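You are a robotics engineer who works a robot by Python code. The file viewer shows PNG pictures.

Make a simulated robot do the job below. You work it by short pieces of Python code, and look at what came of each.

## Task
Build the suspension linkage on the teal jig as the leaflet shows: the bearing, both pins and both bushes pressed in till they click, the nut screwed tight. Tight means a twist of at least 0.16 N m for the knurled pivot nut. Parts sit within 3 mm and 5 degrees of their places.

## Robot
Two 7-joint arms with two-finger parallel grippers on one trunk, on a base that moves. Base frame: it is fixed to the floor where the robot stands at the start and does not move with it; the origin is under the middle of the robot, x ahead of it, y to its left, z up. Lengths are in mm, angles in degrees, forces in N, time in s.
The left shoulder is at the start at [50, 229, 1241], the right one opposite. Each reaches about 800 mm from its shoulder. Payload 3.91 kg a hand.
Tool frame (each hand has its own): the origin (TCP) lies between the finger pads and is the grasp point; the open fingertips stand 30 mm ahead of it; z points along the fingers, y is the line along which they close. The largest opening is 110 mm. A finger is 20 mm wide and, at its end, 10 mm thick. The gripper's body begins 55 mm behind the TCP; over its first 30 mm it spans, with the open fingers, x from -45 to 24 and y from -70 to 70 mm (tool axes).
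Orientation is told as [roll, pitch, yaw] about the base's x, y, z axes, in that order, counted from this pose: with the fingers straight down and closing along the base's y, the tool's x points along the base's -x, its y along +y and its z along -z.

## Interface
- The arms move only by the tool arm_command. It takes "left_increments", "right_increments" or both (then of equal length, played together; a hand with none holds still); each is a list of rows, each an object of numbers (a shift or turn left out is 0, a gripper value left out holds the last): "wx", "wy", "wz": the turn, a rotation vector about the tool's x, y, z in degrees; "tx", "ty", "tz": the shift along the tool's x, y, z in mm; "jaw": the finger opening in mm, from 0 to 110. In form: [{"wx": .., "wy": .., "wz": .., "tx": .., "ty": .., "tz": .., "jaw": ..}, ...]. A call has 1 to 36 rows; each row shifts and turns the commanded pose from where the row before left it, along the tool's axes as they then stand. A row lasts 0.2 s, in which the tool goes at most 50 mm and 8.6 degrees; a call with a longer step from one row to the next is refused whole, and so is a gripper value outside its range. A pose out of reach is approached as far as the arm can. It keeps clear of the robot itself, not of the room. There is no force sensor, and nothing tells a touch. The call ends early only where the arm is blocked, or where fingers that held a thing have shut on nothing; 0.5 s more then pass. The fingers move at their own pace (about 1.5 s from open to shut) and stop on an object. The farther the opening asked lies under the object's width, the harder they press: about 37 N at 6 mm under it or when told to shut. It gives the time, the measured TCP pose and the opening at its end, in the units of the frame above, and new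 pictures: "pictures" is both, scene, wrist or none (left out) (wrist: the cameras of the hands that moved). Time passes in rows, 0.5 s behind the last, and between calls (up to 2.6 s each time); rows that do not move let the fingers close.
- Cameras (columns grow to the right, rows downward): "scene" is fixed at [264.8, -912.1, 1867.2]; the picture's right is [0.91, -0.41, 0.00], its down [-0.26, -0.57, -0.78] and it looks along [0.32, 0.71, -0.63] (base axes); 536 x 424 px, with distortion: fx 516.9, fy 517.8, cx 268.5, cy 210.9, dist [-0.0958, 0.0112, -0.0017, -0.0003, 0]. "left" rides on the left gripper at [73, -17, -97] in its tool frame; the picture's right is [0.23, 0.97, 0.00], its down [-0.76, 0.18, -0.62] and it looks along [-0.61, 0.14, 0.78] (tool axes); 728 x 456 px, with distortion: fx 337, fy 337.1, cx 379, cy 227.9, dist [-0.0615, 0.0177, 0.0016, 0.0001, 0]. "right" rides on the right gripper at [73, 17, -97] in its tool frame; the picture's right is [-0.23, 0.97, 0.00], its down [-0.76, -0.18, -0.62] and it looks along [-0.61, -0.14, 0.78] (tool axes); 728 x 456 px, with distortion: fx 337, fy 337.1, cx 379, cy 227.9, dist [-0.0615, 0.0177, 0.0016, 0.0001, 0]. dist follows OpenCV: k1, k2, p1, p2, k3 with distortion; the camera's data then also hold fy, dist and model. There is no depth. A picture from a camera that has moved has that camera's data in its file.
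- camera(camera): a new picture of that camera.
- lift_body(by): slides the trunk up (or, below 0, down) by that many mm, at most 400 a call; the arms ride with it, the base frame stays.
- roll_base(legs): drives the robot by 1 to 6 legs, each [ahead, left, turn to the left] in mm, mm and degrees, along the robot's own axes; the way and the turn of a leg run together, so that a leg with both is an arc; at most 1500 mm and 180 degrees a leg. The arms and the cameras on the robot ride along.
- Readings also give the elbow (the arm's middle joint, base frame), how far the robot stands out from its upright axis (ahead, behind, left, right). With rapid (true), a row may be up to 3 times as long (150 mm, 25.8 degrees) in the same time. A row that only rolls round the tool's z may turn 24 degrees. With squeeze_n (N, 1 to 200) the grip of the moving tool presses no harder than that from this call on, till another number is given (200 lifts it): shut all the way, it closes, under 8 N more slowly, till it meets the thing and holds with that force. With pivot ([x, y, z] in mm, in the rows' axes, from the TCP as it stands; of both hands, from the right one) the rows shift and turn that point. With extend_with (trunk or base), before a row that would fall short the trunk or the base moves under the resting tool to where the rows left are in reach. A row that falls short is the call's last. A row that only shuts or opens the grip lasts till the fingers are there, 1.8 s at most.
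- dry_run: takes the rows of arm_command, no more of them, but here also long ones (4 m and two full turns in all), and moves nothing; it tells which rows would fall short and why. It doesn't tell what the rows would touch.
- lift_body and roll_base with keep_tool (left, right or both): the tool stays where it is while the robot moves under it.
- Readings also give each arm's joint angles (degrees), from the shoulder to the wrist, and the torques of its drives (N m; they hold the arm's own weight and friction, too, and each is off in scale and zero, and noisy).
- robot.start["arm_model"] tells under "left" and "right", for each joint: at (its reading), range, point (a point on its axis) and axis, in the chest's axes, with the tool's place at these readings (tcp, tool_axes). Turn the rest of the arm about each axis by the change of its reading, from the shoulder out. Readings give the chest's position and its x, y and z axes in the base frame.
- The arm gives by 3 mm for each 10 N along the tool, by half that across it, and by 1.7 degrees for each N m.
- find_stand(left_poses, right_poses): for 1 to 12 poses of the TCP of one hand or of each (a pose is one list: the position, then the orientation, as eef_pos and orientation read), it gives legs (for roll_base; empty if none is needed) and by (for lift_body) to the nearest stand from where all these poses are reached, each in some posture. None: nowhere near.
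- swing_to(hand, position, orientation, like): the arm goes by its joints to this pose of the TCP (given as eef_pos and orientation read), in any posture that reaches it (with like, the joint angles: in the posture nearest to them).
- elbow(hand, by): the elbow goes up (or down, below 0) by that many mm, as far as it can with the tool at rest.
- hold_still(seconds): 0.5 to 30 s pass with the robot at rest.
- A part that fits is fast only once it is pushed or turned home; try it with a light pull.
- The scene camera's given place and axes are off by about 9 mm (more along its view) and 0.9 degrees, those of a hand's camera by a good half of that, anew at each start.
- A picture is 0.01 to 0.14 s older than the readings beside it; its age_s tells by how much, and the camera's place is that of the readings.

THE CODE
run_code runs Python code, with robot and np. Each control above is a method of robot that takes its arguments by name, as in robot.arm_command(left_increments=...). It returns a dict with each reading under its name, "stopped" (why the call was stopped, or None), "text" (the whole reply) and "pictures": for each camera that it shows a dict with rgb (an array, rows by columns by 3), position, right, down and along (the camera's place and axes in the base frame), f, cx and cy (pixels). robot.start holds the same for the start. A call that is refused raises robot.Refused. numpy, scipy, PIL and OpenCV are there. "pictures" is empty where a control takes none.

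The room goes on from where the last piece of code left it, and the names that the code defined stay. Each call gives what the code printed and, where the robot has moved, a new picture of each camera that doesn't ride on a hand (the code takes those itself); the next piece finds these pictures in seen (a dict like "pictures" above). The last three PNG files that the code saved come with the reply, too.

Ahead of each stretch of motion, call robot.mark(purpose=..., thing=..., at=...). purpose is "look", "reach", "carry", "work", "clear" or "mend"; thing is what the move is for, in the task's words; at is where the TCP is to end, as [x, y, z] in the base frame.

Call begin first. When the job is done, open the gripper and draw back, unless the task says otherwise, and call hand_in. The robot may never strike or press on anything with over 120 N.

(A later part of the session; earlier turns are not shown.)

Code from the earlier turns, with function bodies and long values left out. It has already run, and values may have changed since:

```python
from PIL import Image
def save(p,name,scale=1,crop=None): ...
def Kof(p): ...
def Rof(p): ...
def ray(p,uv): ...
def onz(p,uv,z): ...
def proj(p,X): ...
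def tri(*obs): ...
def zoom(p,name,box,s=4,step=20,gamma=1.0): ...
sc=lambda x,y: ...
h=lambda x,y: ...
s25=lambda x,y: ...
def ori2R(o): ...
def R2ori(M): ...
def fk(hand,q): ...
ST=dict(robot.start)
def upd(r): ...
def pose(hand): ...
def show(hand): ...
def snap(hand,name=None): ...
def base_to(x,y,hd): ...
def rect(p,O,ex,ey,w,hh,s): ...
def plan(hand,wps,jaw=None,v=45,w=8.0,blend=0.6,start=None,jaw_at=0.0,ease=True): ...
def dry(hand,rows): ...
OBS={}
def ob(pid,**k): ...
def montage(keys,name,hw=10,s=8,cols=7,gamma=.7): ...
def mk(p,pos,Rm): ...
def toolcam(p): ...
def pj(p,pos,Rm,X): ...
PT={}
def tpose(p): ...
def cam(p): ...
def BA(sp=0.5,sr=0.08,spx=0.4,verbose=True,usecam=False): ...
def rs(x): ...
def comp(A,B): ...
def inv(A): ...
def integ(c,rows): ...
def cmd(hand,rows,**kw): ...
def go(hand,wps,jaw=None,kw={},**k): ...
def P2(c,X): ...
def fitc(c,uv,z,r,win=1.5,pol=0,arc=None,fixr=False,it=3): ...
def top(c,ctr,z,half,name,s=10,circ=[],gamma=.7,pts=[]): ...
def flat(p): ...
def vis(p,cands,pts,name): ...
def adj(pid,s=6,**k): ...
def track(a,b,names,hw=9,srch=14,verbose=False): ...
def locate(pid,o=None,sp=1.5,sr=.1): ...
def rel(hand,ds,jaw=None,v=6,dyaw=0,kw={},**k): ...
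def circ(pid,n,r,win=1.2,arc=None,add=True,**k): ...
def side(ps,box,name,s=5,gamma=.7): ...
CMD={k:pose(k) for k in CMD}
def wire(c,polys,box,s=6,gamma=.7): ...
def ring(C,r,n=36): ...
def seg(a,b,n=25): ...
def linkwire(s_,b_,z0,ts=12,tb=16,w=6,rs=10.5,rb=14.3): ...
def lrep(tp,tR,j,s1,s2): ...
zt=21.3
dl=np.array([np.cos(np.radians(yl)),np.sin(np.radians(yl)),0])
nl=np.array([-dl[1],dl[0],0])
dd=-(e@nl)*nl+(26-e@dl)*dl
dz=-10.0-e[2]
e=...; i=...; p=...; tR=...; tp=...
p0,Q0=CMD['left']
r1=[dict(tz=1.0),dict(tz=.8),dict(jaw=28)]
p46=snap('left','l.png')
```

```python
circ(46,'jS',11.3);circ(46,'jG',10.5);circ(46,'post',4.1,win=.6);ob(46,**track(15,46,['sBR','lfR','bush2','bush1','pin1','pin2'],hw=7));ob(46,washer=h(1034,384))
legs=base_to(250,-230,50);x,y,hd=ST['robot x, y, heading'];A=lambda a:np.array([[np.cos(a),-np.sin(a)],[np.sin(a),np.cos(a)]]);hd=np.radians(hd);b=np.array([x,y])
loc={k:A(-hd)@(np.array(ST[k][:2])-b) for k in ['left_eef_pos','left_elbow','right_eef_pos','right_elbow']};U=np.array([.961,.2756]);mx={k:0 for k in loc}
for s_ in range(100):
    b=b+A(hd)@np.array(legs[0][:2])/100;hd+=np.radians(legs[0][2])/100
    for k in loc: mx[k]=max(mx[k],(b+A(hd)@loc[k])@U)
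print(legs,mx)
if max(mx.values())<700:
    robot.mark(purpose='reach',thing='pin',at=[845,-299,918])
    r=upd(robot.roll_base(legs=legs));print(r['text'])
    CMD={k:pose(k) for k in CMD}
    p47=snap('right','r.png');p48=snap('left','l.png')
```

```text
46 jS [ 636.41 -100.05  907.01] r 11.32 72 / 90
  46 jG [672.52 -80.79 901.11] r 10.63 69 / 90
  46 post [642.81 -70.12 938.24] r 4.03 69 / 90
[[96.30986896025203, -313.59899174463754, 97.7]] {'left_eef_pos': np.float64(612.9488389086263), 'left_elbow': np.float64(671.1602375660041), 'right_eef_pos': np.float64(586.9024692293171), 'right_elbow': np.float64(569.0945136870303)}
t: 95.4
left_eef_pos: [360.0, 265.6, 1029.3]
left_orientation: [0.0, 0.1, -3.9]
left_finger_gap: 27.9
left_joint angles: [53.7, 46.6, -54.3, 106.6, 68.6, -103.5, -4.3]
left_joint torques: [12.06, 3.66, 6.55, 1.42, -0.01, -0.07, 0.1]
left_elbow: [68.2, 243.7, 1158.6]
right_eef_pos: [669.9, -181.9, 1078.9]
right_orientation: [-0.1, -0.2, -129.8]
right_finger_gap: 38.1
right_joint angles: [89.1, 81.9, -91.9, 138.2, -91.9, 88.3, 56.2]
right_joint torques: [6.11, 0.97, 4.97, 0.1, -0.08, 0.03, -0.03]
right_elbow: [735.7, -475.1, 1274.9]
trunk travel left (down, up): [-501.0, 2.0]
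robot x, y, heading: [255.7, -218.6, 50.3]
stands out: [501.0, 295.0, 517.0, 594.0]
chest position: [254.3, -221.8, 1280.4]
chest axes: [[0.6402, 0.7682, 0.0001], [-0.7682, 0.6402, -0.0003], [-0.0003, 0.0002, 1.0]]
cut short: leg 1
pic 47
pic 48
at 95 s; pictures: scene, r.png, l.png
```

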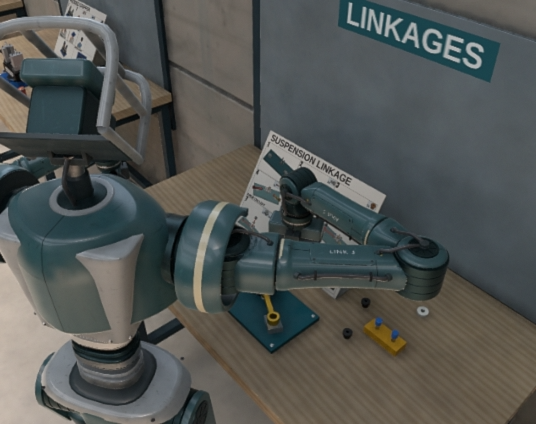

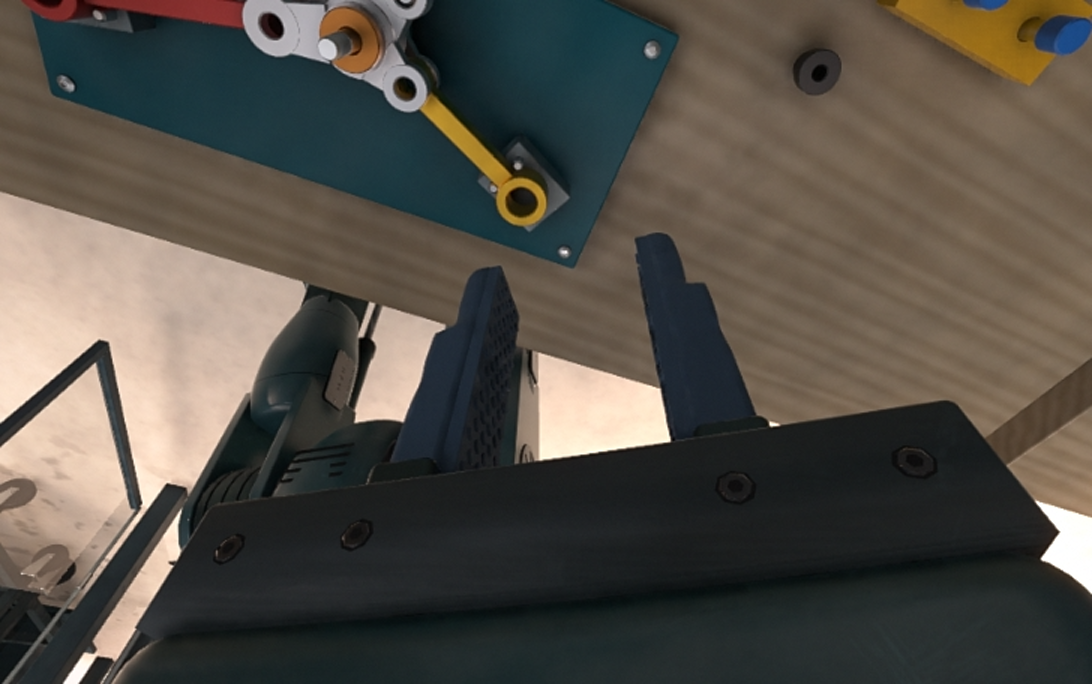

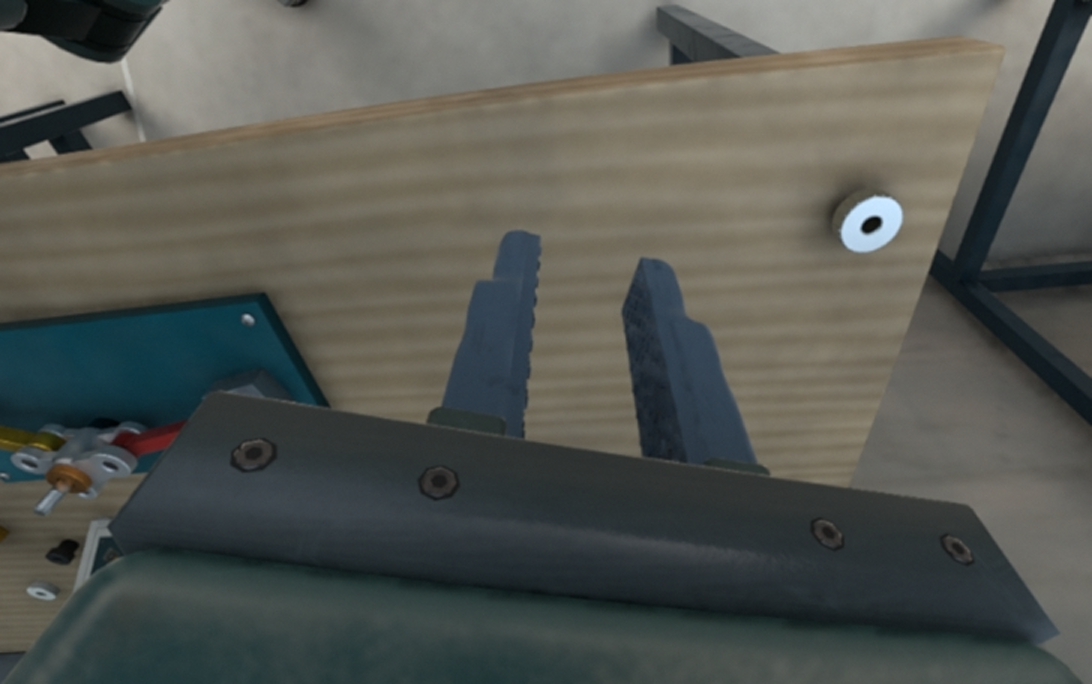

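```python
circ(47,'jS',11.1);circ(47,'jL',13.1,arc=(80,300));circ(47,'post',4.1,win=.8);circ(47,'bush2',12.3,win=1.5)
ob(47,**track(15,47,['sBR','sFR'],hw=7));ob(47,**track(2,47,['sFL'],hw=7))
PT['yEye']=np.array([620,-183,901.]);circ(47,'yEye',9,win=2);circ(46,'yEye',9,win=2,arc=(-110,110))
circ(48,'nut',17,win=2);ob(48,**track(0,48,['sFL'],hw=7));ob(48,post=h(42,512),washer=h(41,594))
PT['rEye']=np.array([573,61,901.]);circ(39,'rEye',9,win=2,arc=(90,330));circ(39,'jL',13.3);ob(39,**track(34,39,['sBL'],hw=7))
BA(sp=1.0,sr=.08,verbose=['pin1','pin2','bush1','bush2','washer','nut','jL','jS','jG','post','yEye','rEye','lfR'])
montage([k for k in OBS if k[0] in(39,46,47,48)],'m.png',hw=16,s=5,cols=7)
robot.mark(purpose='reach',thing='pin',at=[845,-299,919])
go('right',[([820,-290,985],-92),([PT['pin1'][0],PT['pin1'][1],950],-85,25)],jaw=34)
p49=snap('right','r.png')
```

```text
47 jS [638.09 -99.17 907.01] r 11.23 82 / 90
  47 jL [625.65 -34.81 907.02] r 13.15 69 / 74
  47 post [642.55 -70.09 938.24] r 4.03 25 / 90
  47 bush2 [ 773.86 -276.09  868.76] r 11.81 63 / 90
  47 yEye [ 620.39 -181.14  901.  ] r 9.29 72 / 90
  46 yEye [ 619.81 -181.93  901.  ] r 8.63 60 / 74
  48 nut [375.92 435.48 871.55] r 16.84 74 / 90
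  39 rEye [573.81  60.43 901.  ] r 8.54 54 / 80
  39 jL [624.68 -35.44 907.02] r 13.43 79 / 90
cost 101.9 ext [ 5.15  0.66 -3.73  0.41  0.03 -0.06  1.54 -4.74 -2.62 -0.    0.01  0.07] sd [0.29 0.16 0.63 0.04 0.06 0.05 0.27 0.18 0.63 0.04 0.06 0.05] g [  9.58   0.97  30.09  23.34 -64.05  25.36  46.21]
right finger res 0.44
left finger res 0.63
0 rms 0.06 D [ 0.41 -0.16  0.74 -0.03 -0.03 -0.01] []
1 rms 0.32 D [-0.32  0.02  0.86  0.01 -0.01  0.08] [('cFR', [0.3, 1.1])]
2 rms 0.22 D [-1.61  0.1  -0.05 -0.03  0.01  0.  ] []
4 rms 0.21 D [-1.24  0.72  0.82  0.01  0.   -0.12] []
5 rms 0.31 D [-0.65 -0.07 -0.26 -0.01  0.02  0.02] []
6 rms 0.17 D [ 0.28 -0.24  0.22 -0.01  0.   -0.02] []
8 rms 0.15 D [ 0.35  0.94  0.66 -0.01 -0.05 -0.03] []
9 rms 0.17 D [ 0.2   0.28 -0.86  0.04 -0.03 -0.02] []
11 rms 0.12 D [ 0.37  0.06 -0.74  0.01  0.01  0.05] []
12 rms 0.19 D [ 0.45  0.43  0.17 -0.01  0.02  0.06] []
13 rms 0.02 D [ 0.04 -0.66  0.6  -0.   -0.01 -0.  ] []
14 rms 0.02 D [ 0.23  0.13  0.02  0.   -0.    0.01] []
15 rms 0.22 D [ 0.63 -0.64 -1.68  0.01  0.08 -0.15] []
16 rms 0.36 D [ 1.71  0.28  0.04 -0.01 -0.    0.06] [('post', [-0.1, 1.2])]
17 rms 0.14 D [ 1.03 -0.31 -0.25 -0.02 -0.01 -0.11] []
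18 rms 0.2 D [-0.25 -0.38  0.01  0.05  0.04 -0.09] []
19 rms 0.15 D [-0.44  0.38  0.21  0.   -0.01  0.03] []
22 rms 0.22 D [ 0.45 -0.03 -0.07 -0.01 -0.05  0.05] []
23 rms 0.21 D [ 0.22  0.51 -0.45  0.01 -0.01  0.02] []
25 rms 0.08 D [ 0.09  0.04 -0.51  0.   -0.   -0.01] []
26 rms 0.06 D [ 0.16 -0.02 -0.55 -0.   -0.   -0.  ] []
31 rms 0.17 D [ 0.2   0.64  0.05  0.01  0.02 -0.06] []
32 rms 0.12 D [ 0.31  0.26  0.57  0.02  0.02 -0.06] []
33 rms 0.01 D [-0.08 -0.05  0.13 -0.    0.   -0.  ] []
34 rms 0.19 D [ 0.    0.32 -0.36 -0.01  0.03  0.08] []
35 rms 0.14 D [-0.08 -0.15 -0.28 -0.01  0.01 -0.01] []
36 rms 0.15 D [-0.24  1.5  -0.06 -0.01 -0.01 -0.08] []
37 rms 0.37 D [-0.89 -0.03  0.49  0.04 -0.01  0.04] []
38 rms 0.14 D [ 0.74 -0.61 -0.91 -0.02 -0.01 -0.03] []
39 rms 0.1 D [ 0.24 -0.32  0.82  0.01 -0.01 -0.02] []
40 rms 0.04 D [-0.59 -0.58 -0.03 -0.01  0.    0.  ] []
42 rms 0.18 D [ 0.21 -0.6  -0.18  0.01 -0.01 -0.06] []
43 rms 0.24 D [ 0.52 -0.58  0.64  0.02 -0.01 -0.06] []
44 rms 0.08 D [-0.55  0.7   0.09  0.01 -0.    0.05] []
45 rms 0.14 D [-1.3  -0.34 -1.    0.02  0.04  0.03] []
46 rms 0.24 D [ 0.06  0.11  0.2  -0.02 -0.03  0.03] []
47 rms 0.58 D [-0.38 -0.42  0.24 -0.06  0.05  0.13] [('post', [-0.2, -2.1])]
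48 rms 0.4 D [-0.54 -0.97  0.27 -0.03 -0.03  0.06] []
bush1 [ 867.6 -211.8  869.5] [0.5 0.4 0.8]
bush2 [ 773.7 -276.5  869.5] [0.4 0.5 0.8]
jG [672.6 -80.7 901. ] [0.3 0.3 1. ]
jL [624.7 -35.7 906.5] [0.2 0.2 0.8]
jS [636.6 -99.8 906.4] [0.2 0.3 0.8]
lfR [ 807.  -162.   855.2] [0.4 0.4 0.8]
nut [375.  433.9 872.4] [0.6 0.6 0.9]
pin1 [ 844.7 -299.   900.5] [0.5 0.7 0.9]
pin2 [ 858.4 -347.2  900.5] [0.5 0.7 0.9]
post [642.8 -70.1 938.2] [0.2 0.2 0.7]
rEye [573.5  61.  900.8] [ 76.9 103.  153.2]
washer [ 989.1 -294.1  859.2] [0.6 0.6 0.9]
yEye [ 619.9 -181.9  901.5] [0.4 0.5 1.2]
t 97.5 right [845.4, -300.5, 950.5] [-0.1, 0.1, -84.6] gap 34.4 q [73.1, 93.0, -100.3, 103.5, -95.8, 63.6, -33.4] tau [4.81, 3.79, 5.67, -0.07, 0.03, 0.12, -0.06] elb [704.2, -528.5, 1278.5] chest [254.7, -222.0, 1280.4] stopped None
  cmd [ 844.7 -299.   950. ] [  0.   0. -85.] meas-cmd [ 0.7 -1.5  0.5]
pic 49
at 97 s; pictures: scene, m.png, r.png
```

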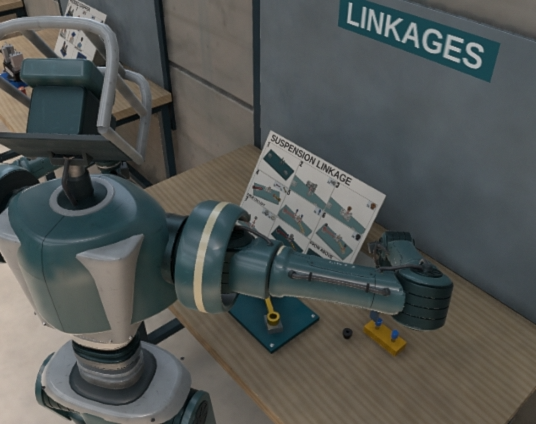

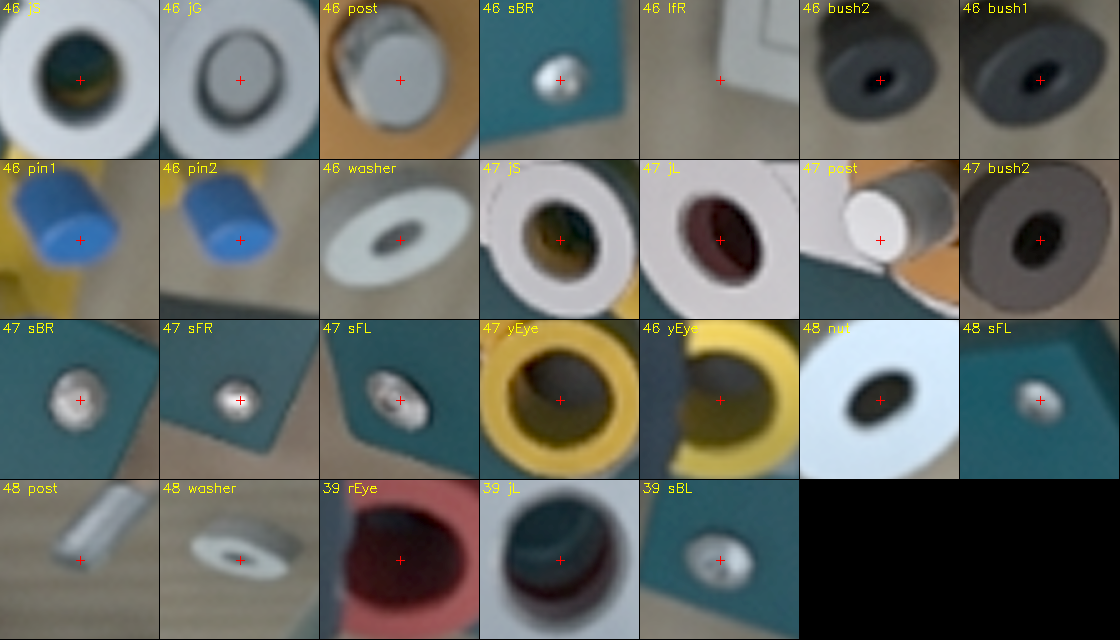

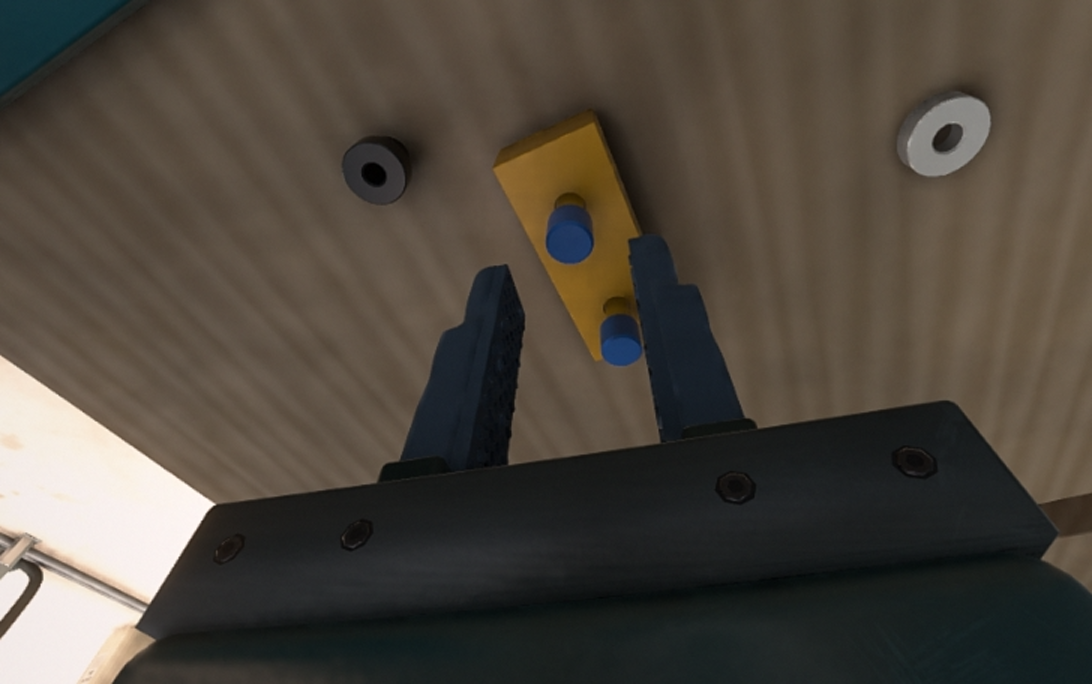

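```python
adj(47,s=5,post=(-4,-14));OBS.pop((48,'post'))
circ(49,'pin1',7.6,win=1.2,arc=(170,370));circ(49,'pin2',7.6,win=1.2,arc=(170,370));circ(49,'bush2',11.9,win=1.2,arc=(120,320));circ(49,'washer',14.8,win=1.2,arc=(-130,60))
tp,tR=locate(49);print(tp,PT['pin1']-tp)
def pinwire(C,hh=15,r=8): return [ring(C,r),ring(C-[0,0,hh],r),ring(C-[0,0,28],5)]
W=pinwire(PT['pin1'])+pinwire(PT['pin2'])
def bushwire(C,hh=8,r=12): return [ring(C,r),ring(C-[0,0,hh],r),ring(C-[0,0,20],8)]
Wb=bushwire(PT['bush1'])+bushwire(PT['bush2'])
Image.fromarray(np.hstack([wire(cam(49),W,(355,120,435,250),7),wire(cam(8),W,(630,180,710,310),7)])).save('z.png')
Image.fromarray(np.hstack([wire(cam(12),Wb,(595,225,650,280),7),wire(cam(6),Wb,(165,260,220,315),7),wire(cam(48),Wb,(15,340,70,395),7)])).save('z2.png')
```

```text
49 pin1 [ 844.16 -298.23  900.53] r 7.94 68 / 67
  49 pin2 [ 858.03 -346.32  900.52] r 8.0 57 / 67
  49 bush2 [ 774.15 -276.49  869.49] r 12.03 61 / 67
  49 washer [ 988.04 -293.15  859.16] r 14.81 64 / 64
locate 49 [ 0.52 -0.01  1.3   0.03  0.09 -0.19] {'pin1': 0.5, 'pin2': 0.29, 'bush2': 0.6, 'washer': 0.24}
[ 845.92464915 -300.51261852  951.80323906] [ -1.23044077   1.46984393 -51.27558901]
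at 97 s; pictures: z.png, z2.png
```

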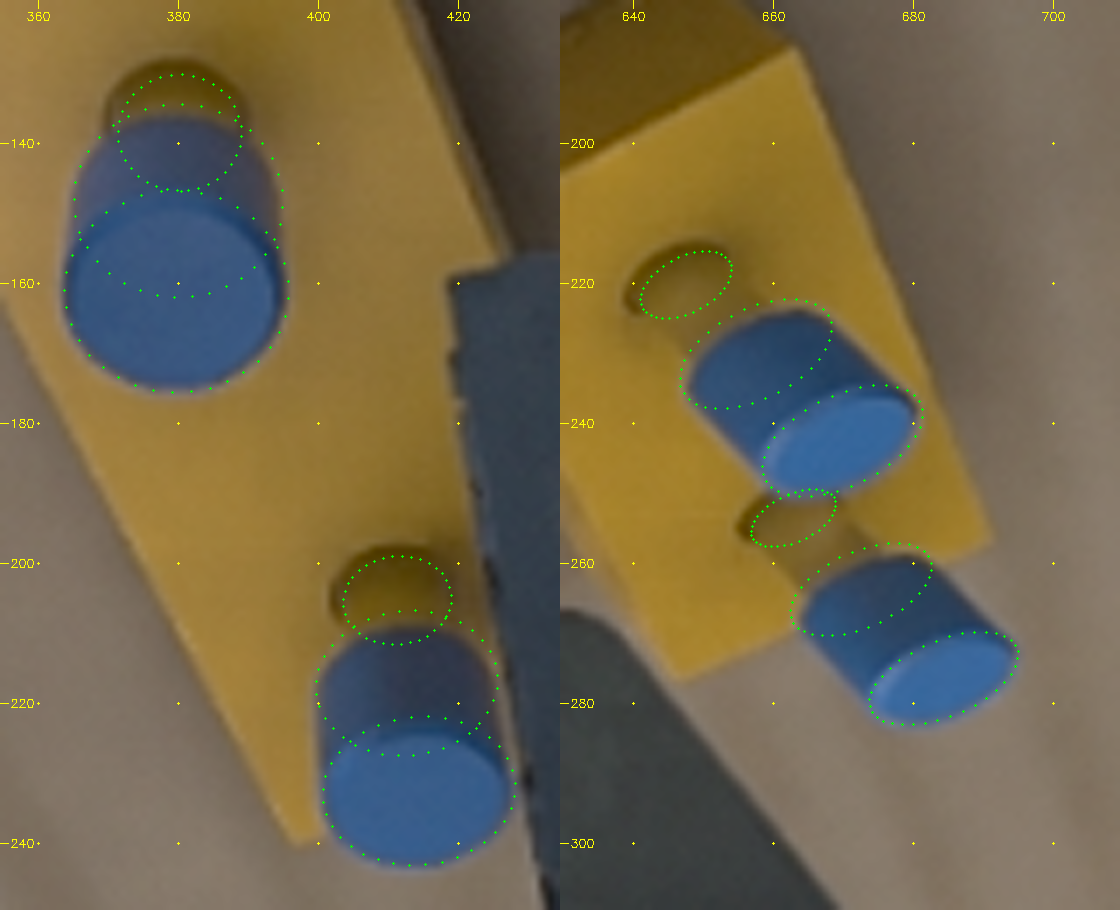

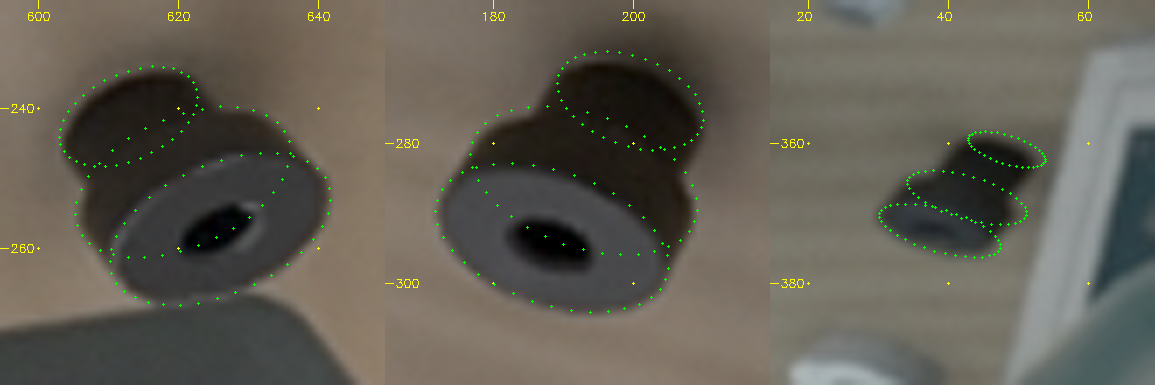

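```python
dd=PT['pin1']+[0,0,20]-tp;p0,Q0=CMD['right']
cmd('right',plan('right',[(p0+dd+[0,0,14],None),(p0+dd,None)],v=14,blend=.3,jaw=28,start=CMD['right'])+[dict(),dict(jaw=0)])
p50=snap('right','r.png')
circ(50,'bush2',12,win=1.5,arc=(120,320));circ(50,'washer',14.8,win=1.5,arc=(-130,60));tp,tR=locate(50);print(tp)
print(fitc(flat(50),h(572,305),PT['pin1'][2]-tp[2],7.5,win=1.2,arc=(-60,60,120,240)))
```

```text
t 99.2 right [844.0, -296.4, 919.2] [-0.2, -0.1, -84.6] gap 14.7 q [69.9, 89.7, -102.4, 100.8, -96.8, 58.4, -32.1] tau [5.67, 4.45, 5.48, 0.12, -0.04, 0.01, -0.05] elb [712.7, -511.6, 1267.6] chest [254.8, -222.0, 1280.4] stopped None
  cmd [ 843.5 -297.6  918.7] [  0.   0. -85.] meas-cmd [0.5 1.2 0.5]
pic 50
  50 bush2 [ 774.6  -275.79  869.49] r 11.95 68 / 67
  50 washer [ 988.18 -292.49  859.16] r 14.68 65 / 64
locate 50 [-0.35 -0.45  1.3  -0.01 -0.06 -0.15] {'bush2': 0.14, 'washer': 0.17}
[ 843.65144741 -296.84625928  920.4991965 ]
{'C': array([  2.69515473,  -0.39970131, -19.97154645]), 'r': np.float64(7.122662655250386), 'uv': array([382.71356846, 203.5282846 ]), 'n': 65, 'N': 80}
at 99 s; pictures: scene, r.png
```

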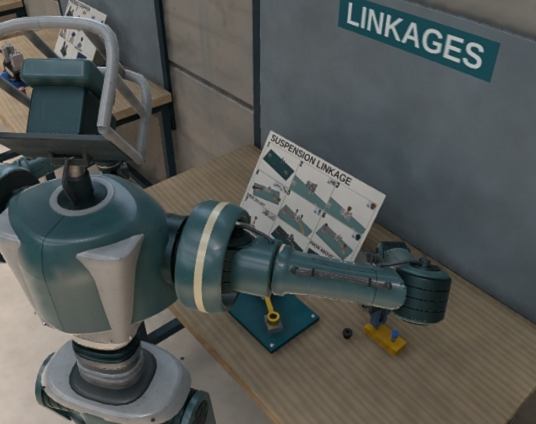

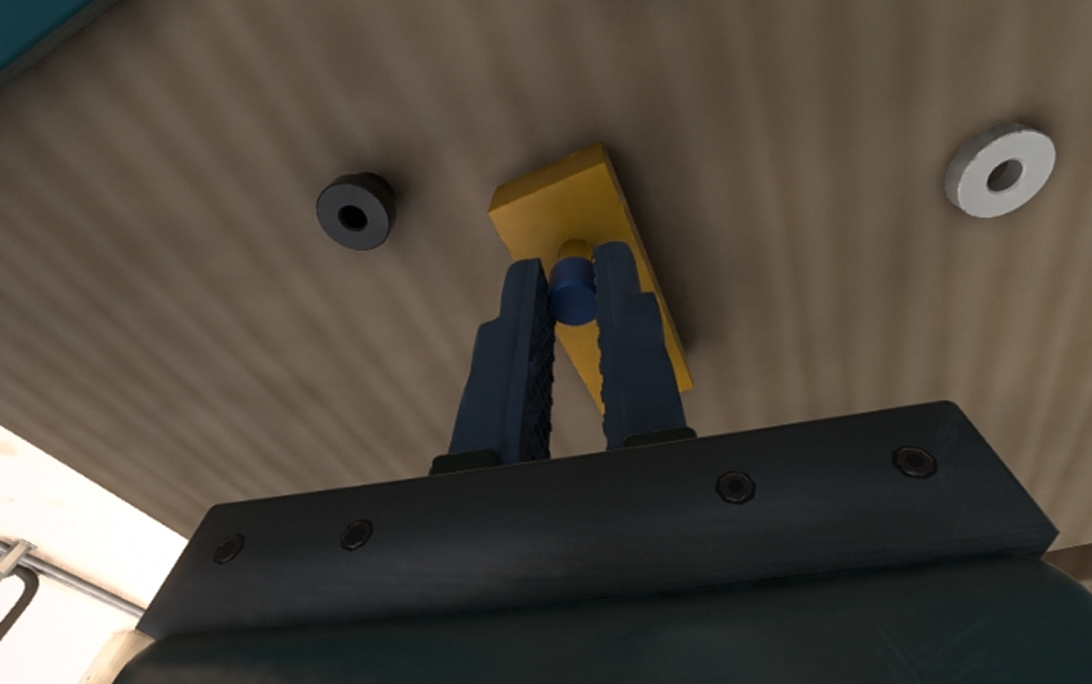

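```python
PIN=np.array([-2.7,-.4,66.])
tgt=PT['jL']+[0,0,14]-ori2R([0,0,-85])@PIN
robot.mark(purpose='carry',thing='pin',at=[float(tgt[0]),float(tgt[1]),941])
p0,Q0=CMD['right']
r1=plan('right',[(p0+[0,0,30],None)],v=10,ease=False,start=CMD['right'])
rows=r1+plan('right',[(p0+[-20,20,75],None,30),([680,-110,1025],-85),(tgt+[0,0,32],-85,35),(tgt,-85,16)],start=integ(CMD['right'],r1))
if 'every row' in dry('right',rows+[dict(tz=55)]):
    cmd('right',rows)
    p51=snap('right','r.png');zoom(p51,'z.png',(330,100,450,230),8,step=10,gamma=.7)
```

```text
17 rows: every row is in reach
t 102.9 right [624.2, -32.1, 989.8] [-0.2, -0.1, -84.6] gap 14.7 q [79.8, 46.0, -97.9, 116.7, -103.2, 79.7, 27.2] tau [11.03, 0.95, 5.69, 0.83, -0.15, -0.05, 0.0] elb [767.3, -288.7, 1238.0] chest [254.8, -222.0, 1280.3] stopped None
  cmd [624.8 -33.  986.5] [  0.   0. -85.] meas-cmd [-0.6  0.9  3.3]
pic 51
at 103 s; pictures: scene, r.png, z.png
```

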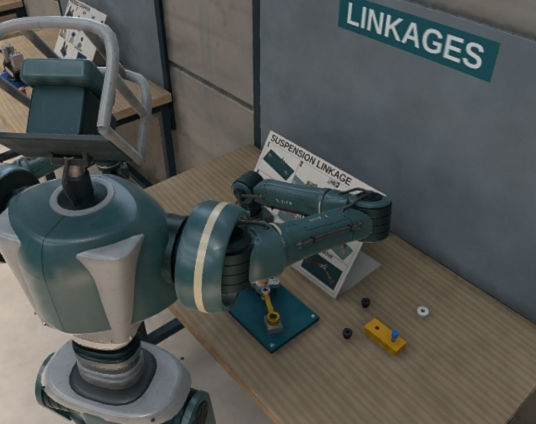

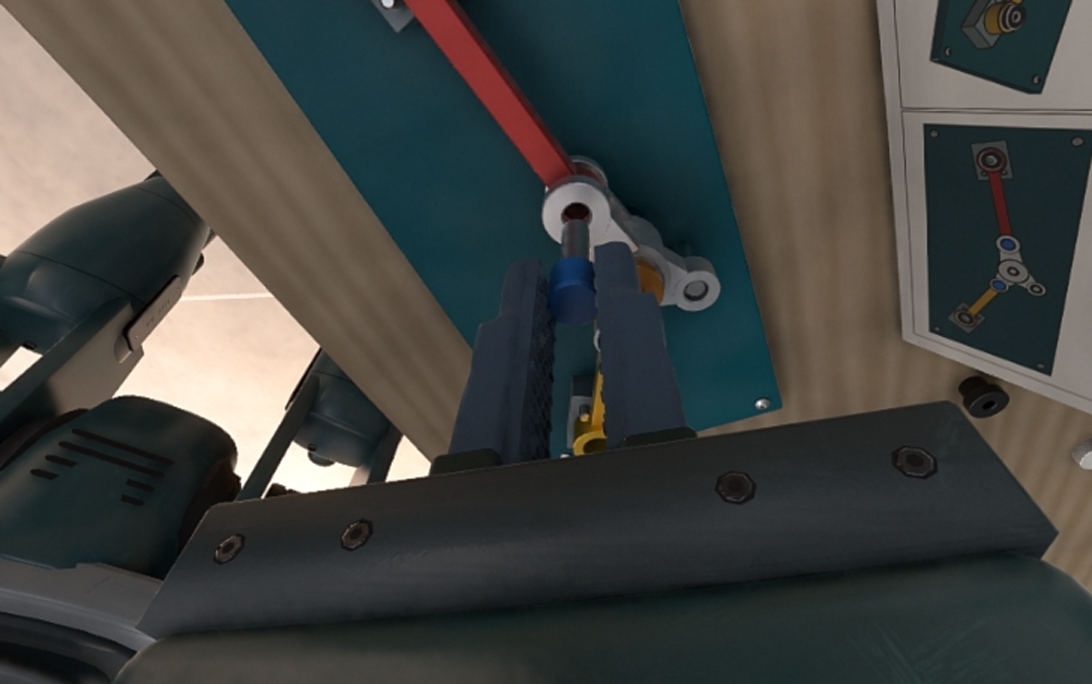

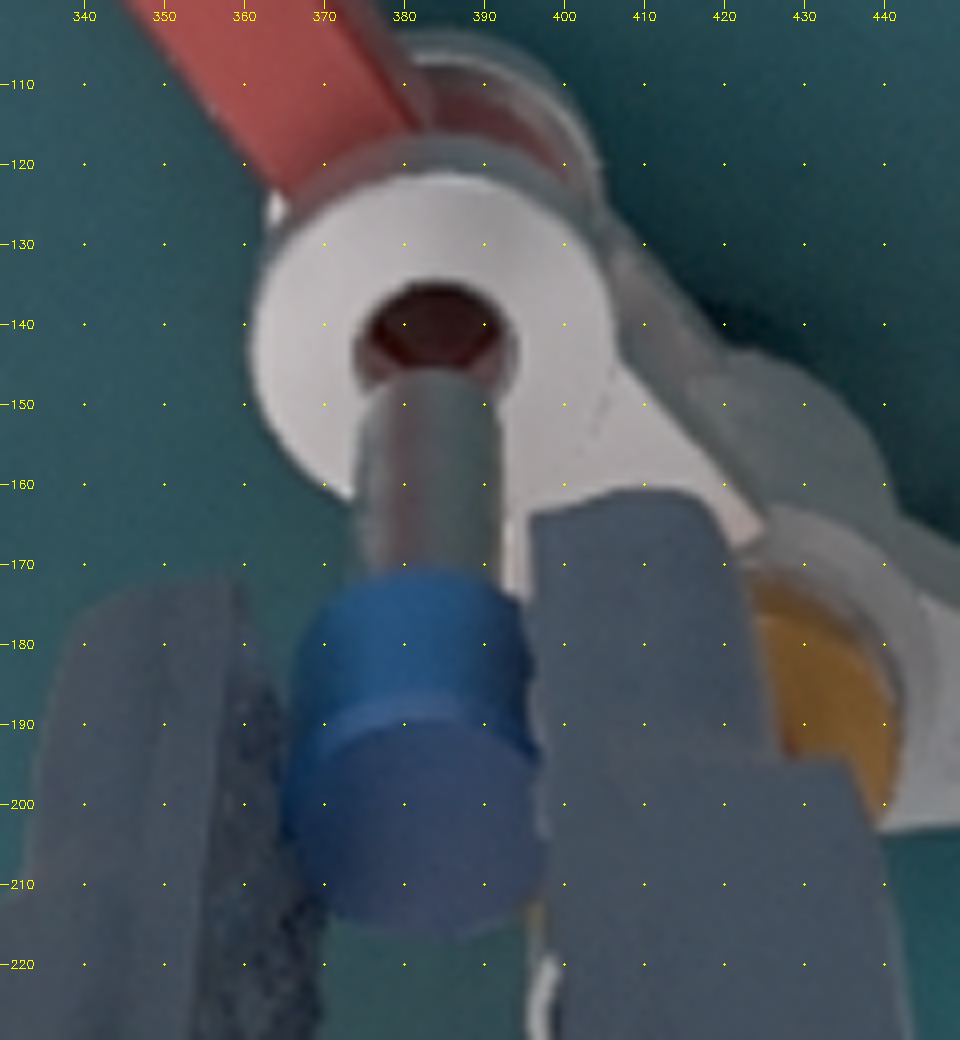

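```python
circ(51,'jL',13,arc=(-10,250));circ(51,'jG',10,arc=(-110,80))
tp,tR=locate(51,track(46,51,['sBR','lfR','bush1'],hw=7))
f=fitc(flat(51),h(572,305),-20,7.1,win=.8,arc=(-60,60,120,240));print(f)
for z in (62,64,66,68): print(z,fitc(flat(51),(383.5,153),-z,4.3,win=1.,arc=(120,240),fixr=True)['C'])
C=f['C'];Image.fromarray(wire(flat(51),[ring(C,7.1),ring(C-[0,0,13.5],8),ring(C-[0,0,44],5),ring(C-[0,0,46],4)],(350,130,420,225),10)).save('z.png')
print(tp+tR@PIN-PT['jL'])
```

```text
51 jL [624.43 -36.12 906.5 ] r 13.49 75 / 87
  51 jG [672.42 -80.95 901.  ] r 10.68 65 / 64
locate 51 [ 0.29  0.04 -0.55  0.02  0.05  0.03] {'jL': 0.13, 'jG': 0.31, 'sBR': 0.29, 'lfR': 0.82, 'bush1': 0.22}
{'C': array([  2.94038077,  -0.38605748, -20.        ]), 'r': np.float64(7.375909115178554), 'uv': array([382.86868957, 203.94043218]), 'n': 61, 'N': 80}
62 [ -0.62705565   0.51391758 -62.        ]
64 [  0.2682884   0.2996618 -64.       ]
66 [  1.16593848   0.05466095 -66.        ]
68 [  2.05905466  -0.14889353 -68.        ]
[-0.59144353  0.8263258  16.75334919]
at 103 s; pictures: z.png
```

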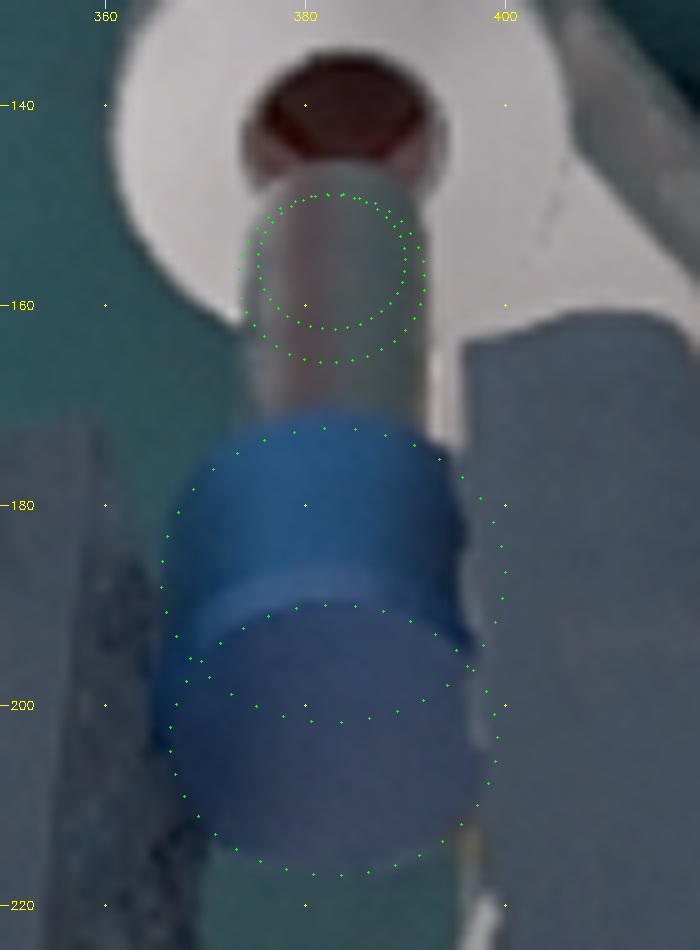

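```python
PIN=np.array([-2.4,-.2,69.5]);e=tp+tR@PIN-PT['jL'];print(e)
rel('right',[(-e[0],-e[1],-5),(-e[0],-e[1],-11)],v=6)
p=snap('right');i=p['id']
circ(i,'jL',13.4,arc=(-10,240));circ(i,'jG',10.6,arc=(-110,80))
tp,tR=locate(i,track(51,i,['sBR','lfR'],hw=7));e=tp+tR@PIN-PT['jL'];print(e)
zoom(p,'z.png',(330,100,450,230),8,step=10,gamma=.7)
```

```text
[-0.43537639  1.13762948 13.25210183]
t 103.7 right [624.7, -35.2, 977.2] [-0.3, -0.1, -84.8] gap 14.7 q [78.4, 45.8, -98.6, 116.1, -104.7, 78.6, 27.2] tau [11.31, 1.55, 5.88, 1.39, -0.11, -0.02, 0.0] elb [767.4, -289.0, 1230.0] chest [254.8, -222.0, 1280.3] stopped None
  cmd [625.3 -34.1 975.5] [  0.   0. -85.] meas-cmd [-0.6 -1.1  1.7]
pic 52
  52 jL [624.38 -34.8  906.5 ] r 13.04 25 / 84
  52 jG [672.69 -82.85 901.  ] r 10.74 64 / 64
locate 52 [ 0.25 -1.24 -2.44  0.06  0.07  0.55] {'jL': 1.52, 'jG': 1.35, 'sBR': 0.47, 'lfR': 0.83}
[-0.10069119 -3.20011784 -1.24109897]
at 104 s; pictures: scene, z.png
```

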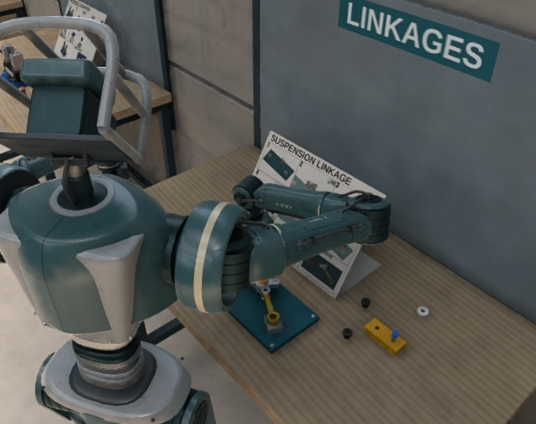

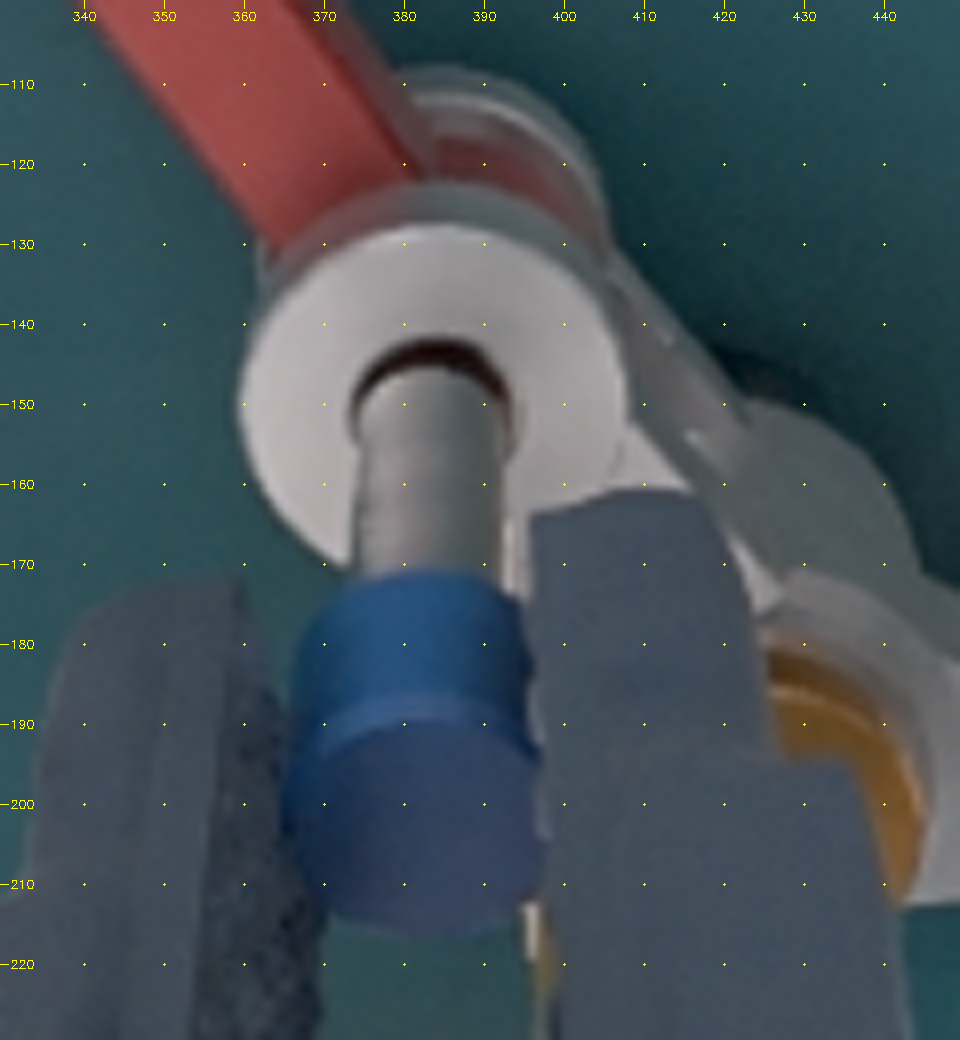

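```python
f=fitc(cam(52),(383.3,151),PT['jL'][2],13.4,win=.8,arc=(-10,240),pol=-1);print(f);ob(52,jL=f['uv'])
tp,tR=locate(52);e=tp+tR@PIN-PT['jL'];print(e)
```

```text
{'C': array([625.22413332, -37.79596555, 906.50266796]), 'r': np.float64(13.177158462571517), 'uv': array([383.73070851, 150.97317795]), 'n': 73, 'N': 84}
locate 52 [-0.07  1.85 -0.29  0.03  0.09  0.18] {'jL': 0.13, 'jG': 0.21, 'sBR': 0.52, 'lfR': 0.89}
[-0.47290338 -0.14105617  0.91733196]
at 104 s; pictures: none, as the robot has not moved
```

```python
rel('right',[(.4,.2,-2),(.4,.2,-19)],v=5)
p=snap('right');i=p['id']
zoom(p,'z.png',(330,100,450,230),8,step=10,gamma=.7)
```

```text
t 105.0 right [624.7, -35.0, 959.1] [-0.2, -0.1, -84.8] gap 14.7 q [76.3, 45.3, -99.6, 114.7, -107.0, 76.8, 27.0] tau [9.88, 0.84, 4.88, 0.79, -0.09, -0.12, -0.05] elb [764.9, -289.2, 1221.9] chest [254.6, -222.1, 1280.3] stopped None
  cmd [625.7 -33.9 956.5] [  0.   0. -85.] meas-cmd [-1.  -1.1  2.6]
pic 53
at 105 s; pictures: scene, z.png
```

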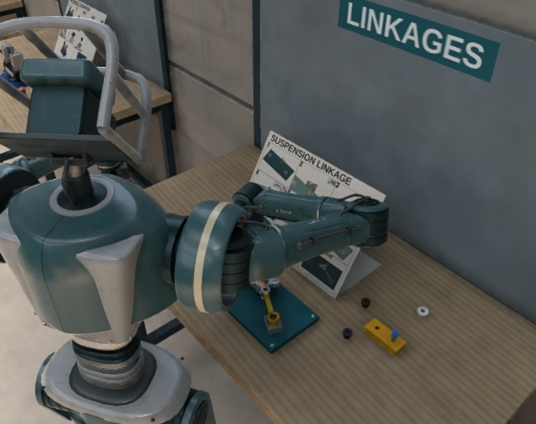

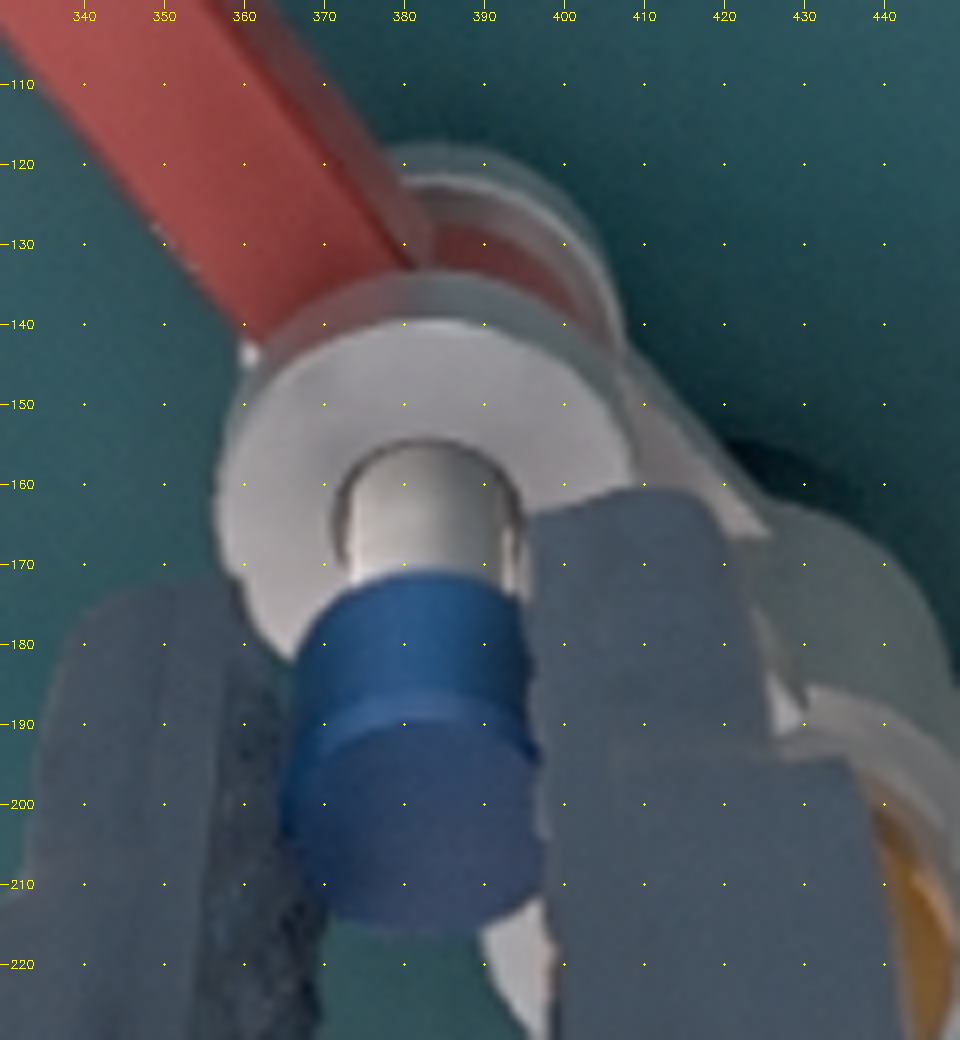

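```python
robot.mark(purpose='work',thing='pin',at=[624.7,-34,941])
rel('right',[(0,0,-27.5)],v=5)
pa=snap('right');i=pa['id']
zoom(pa,'z.png',(330,100,450,230),8,step=10,gamma=.7)
```

```text
t 106.8 right [624.1, -34.1, 936.6] [0.1, -0.1, -84.6] gap 14.7 q [75.2, 44.1, -102.2, 112.4, -109.1, 73.8, 27.1] tau [5.71, 0.78, 0.59, -0.77, -0.24, -0.33, -0.04] elb [764.2, -285.1, 1217.1] chest [252.8, -222.7, 1280.0] stopped None
  cmd [625.7 -33.9 929. ] [  0.   0. -85.] meas-cmd [-1.6 -0.2  7.6]
pic 54
at 107 s; pictures: scene, z.png
```

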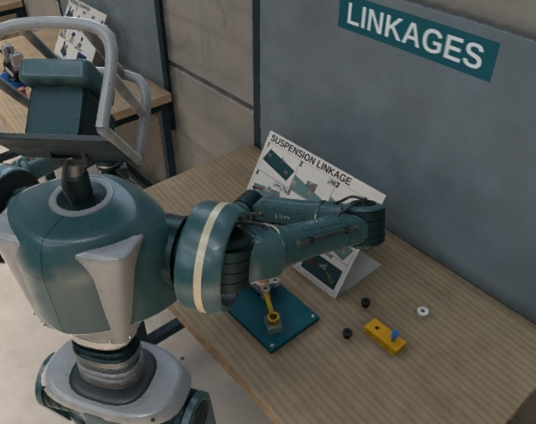

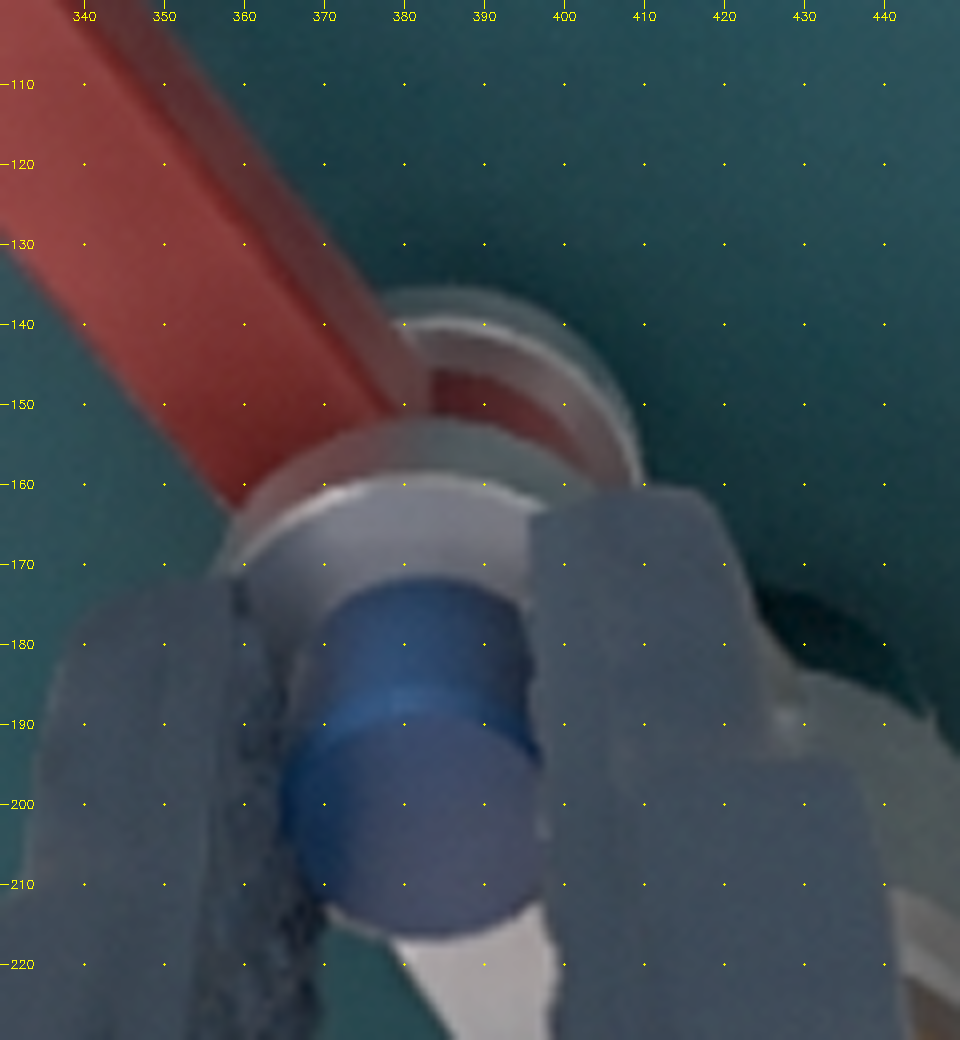

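```python
rel('right',[(0,0,14)],v=7)
pb=snap('right')
side([pa,pb],(340,120,450,230),'z.png',6)
for p in (pa,pb):
    i=p['id'];circ(i,'jG',10.6,arc=(-110,80),win=2);print(locate(i,track(51,i,['lfR'],hw=7))[0])
```

```text
t 107.8 right [625.8, -33.6, 940.5] [-0.3, 0.2, -84.8] gap 14.7 q [75.5, 44.8, -101.8, 113.3, -108.5, 74.0, 27.0] tau [12.48, 1.19, 6.09, 1.19, 0.08, 0.46, -0.01] elb [764.8, -289.1, 1219.0] chest [254.2, -222.4, 1280.1] stopped None
  cmd [625.7 -33.9 943. ] [  0.   0. -85.] meas-cmd [ 0.1  0.3 -2.5]
pic 55
  54 jG [671.74 -83.22 901.  ] r 11.95 51 / 64
locate 54 [ 1.16  1.35 -1.14  0.06  0.05  0.07] {'jG': 0.12, 'lfR': 0.24}
[625.25723288 -32.74906424 935.46160557]
  55 jG [674.51 -81.37 901.  ] r 10.83 60 / 64
locate 55 [-1.73  0.16 -0.55  0.    0.01 -0.  ] {'jG': 0.03}
[624.06688994 -33.44271525 939.94703274]
at 108 s; pictures: scene, z.png
```

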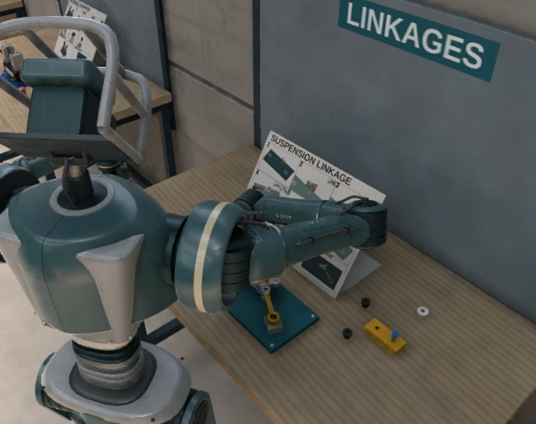

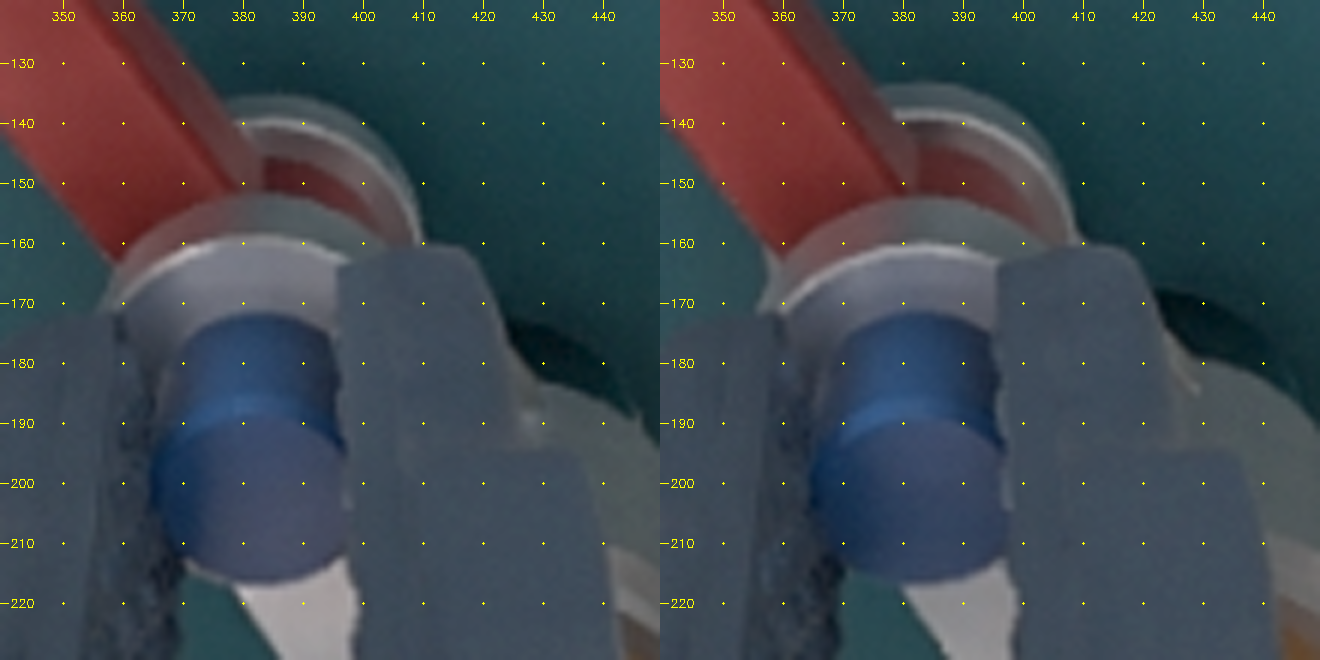

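```python
rel('right',[(0,0,4)],v=4)
pc=snap('right')
side([pb,pc],(340,120,450,230),'z.png',6)
```

```text
t 108.3 right [625.2, -34.8, 945.7] [-0.3, 0.3, -84.8] gap 14.7 q [76.0, 45.1, -101.5, 113.8, -108.1, 74.5, 27.0] tau [11.96, 2.28, 5.68, 1.07, 0.02, 0.79, -0.07] elb [761.6, -290.2, 1221.4] chest [254.1, -222.2, 1280.3] stopped None
  cmd [625.7 -33.9 947. ] [  0.   0. -85.] meas-cmd [-0.5 -0.9 -1.3]
pic 56
at 108 s; pictures: scene, z.png
```

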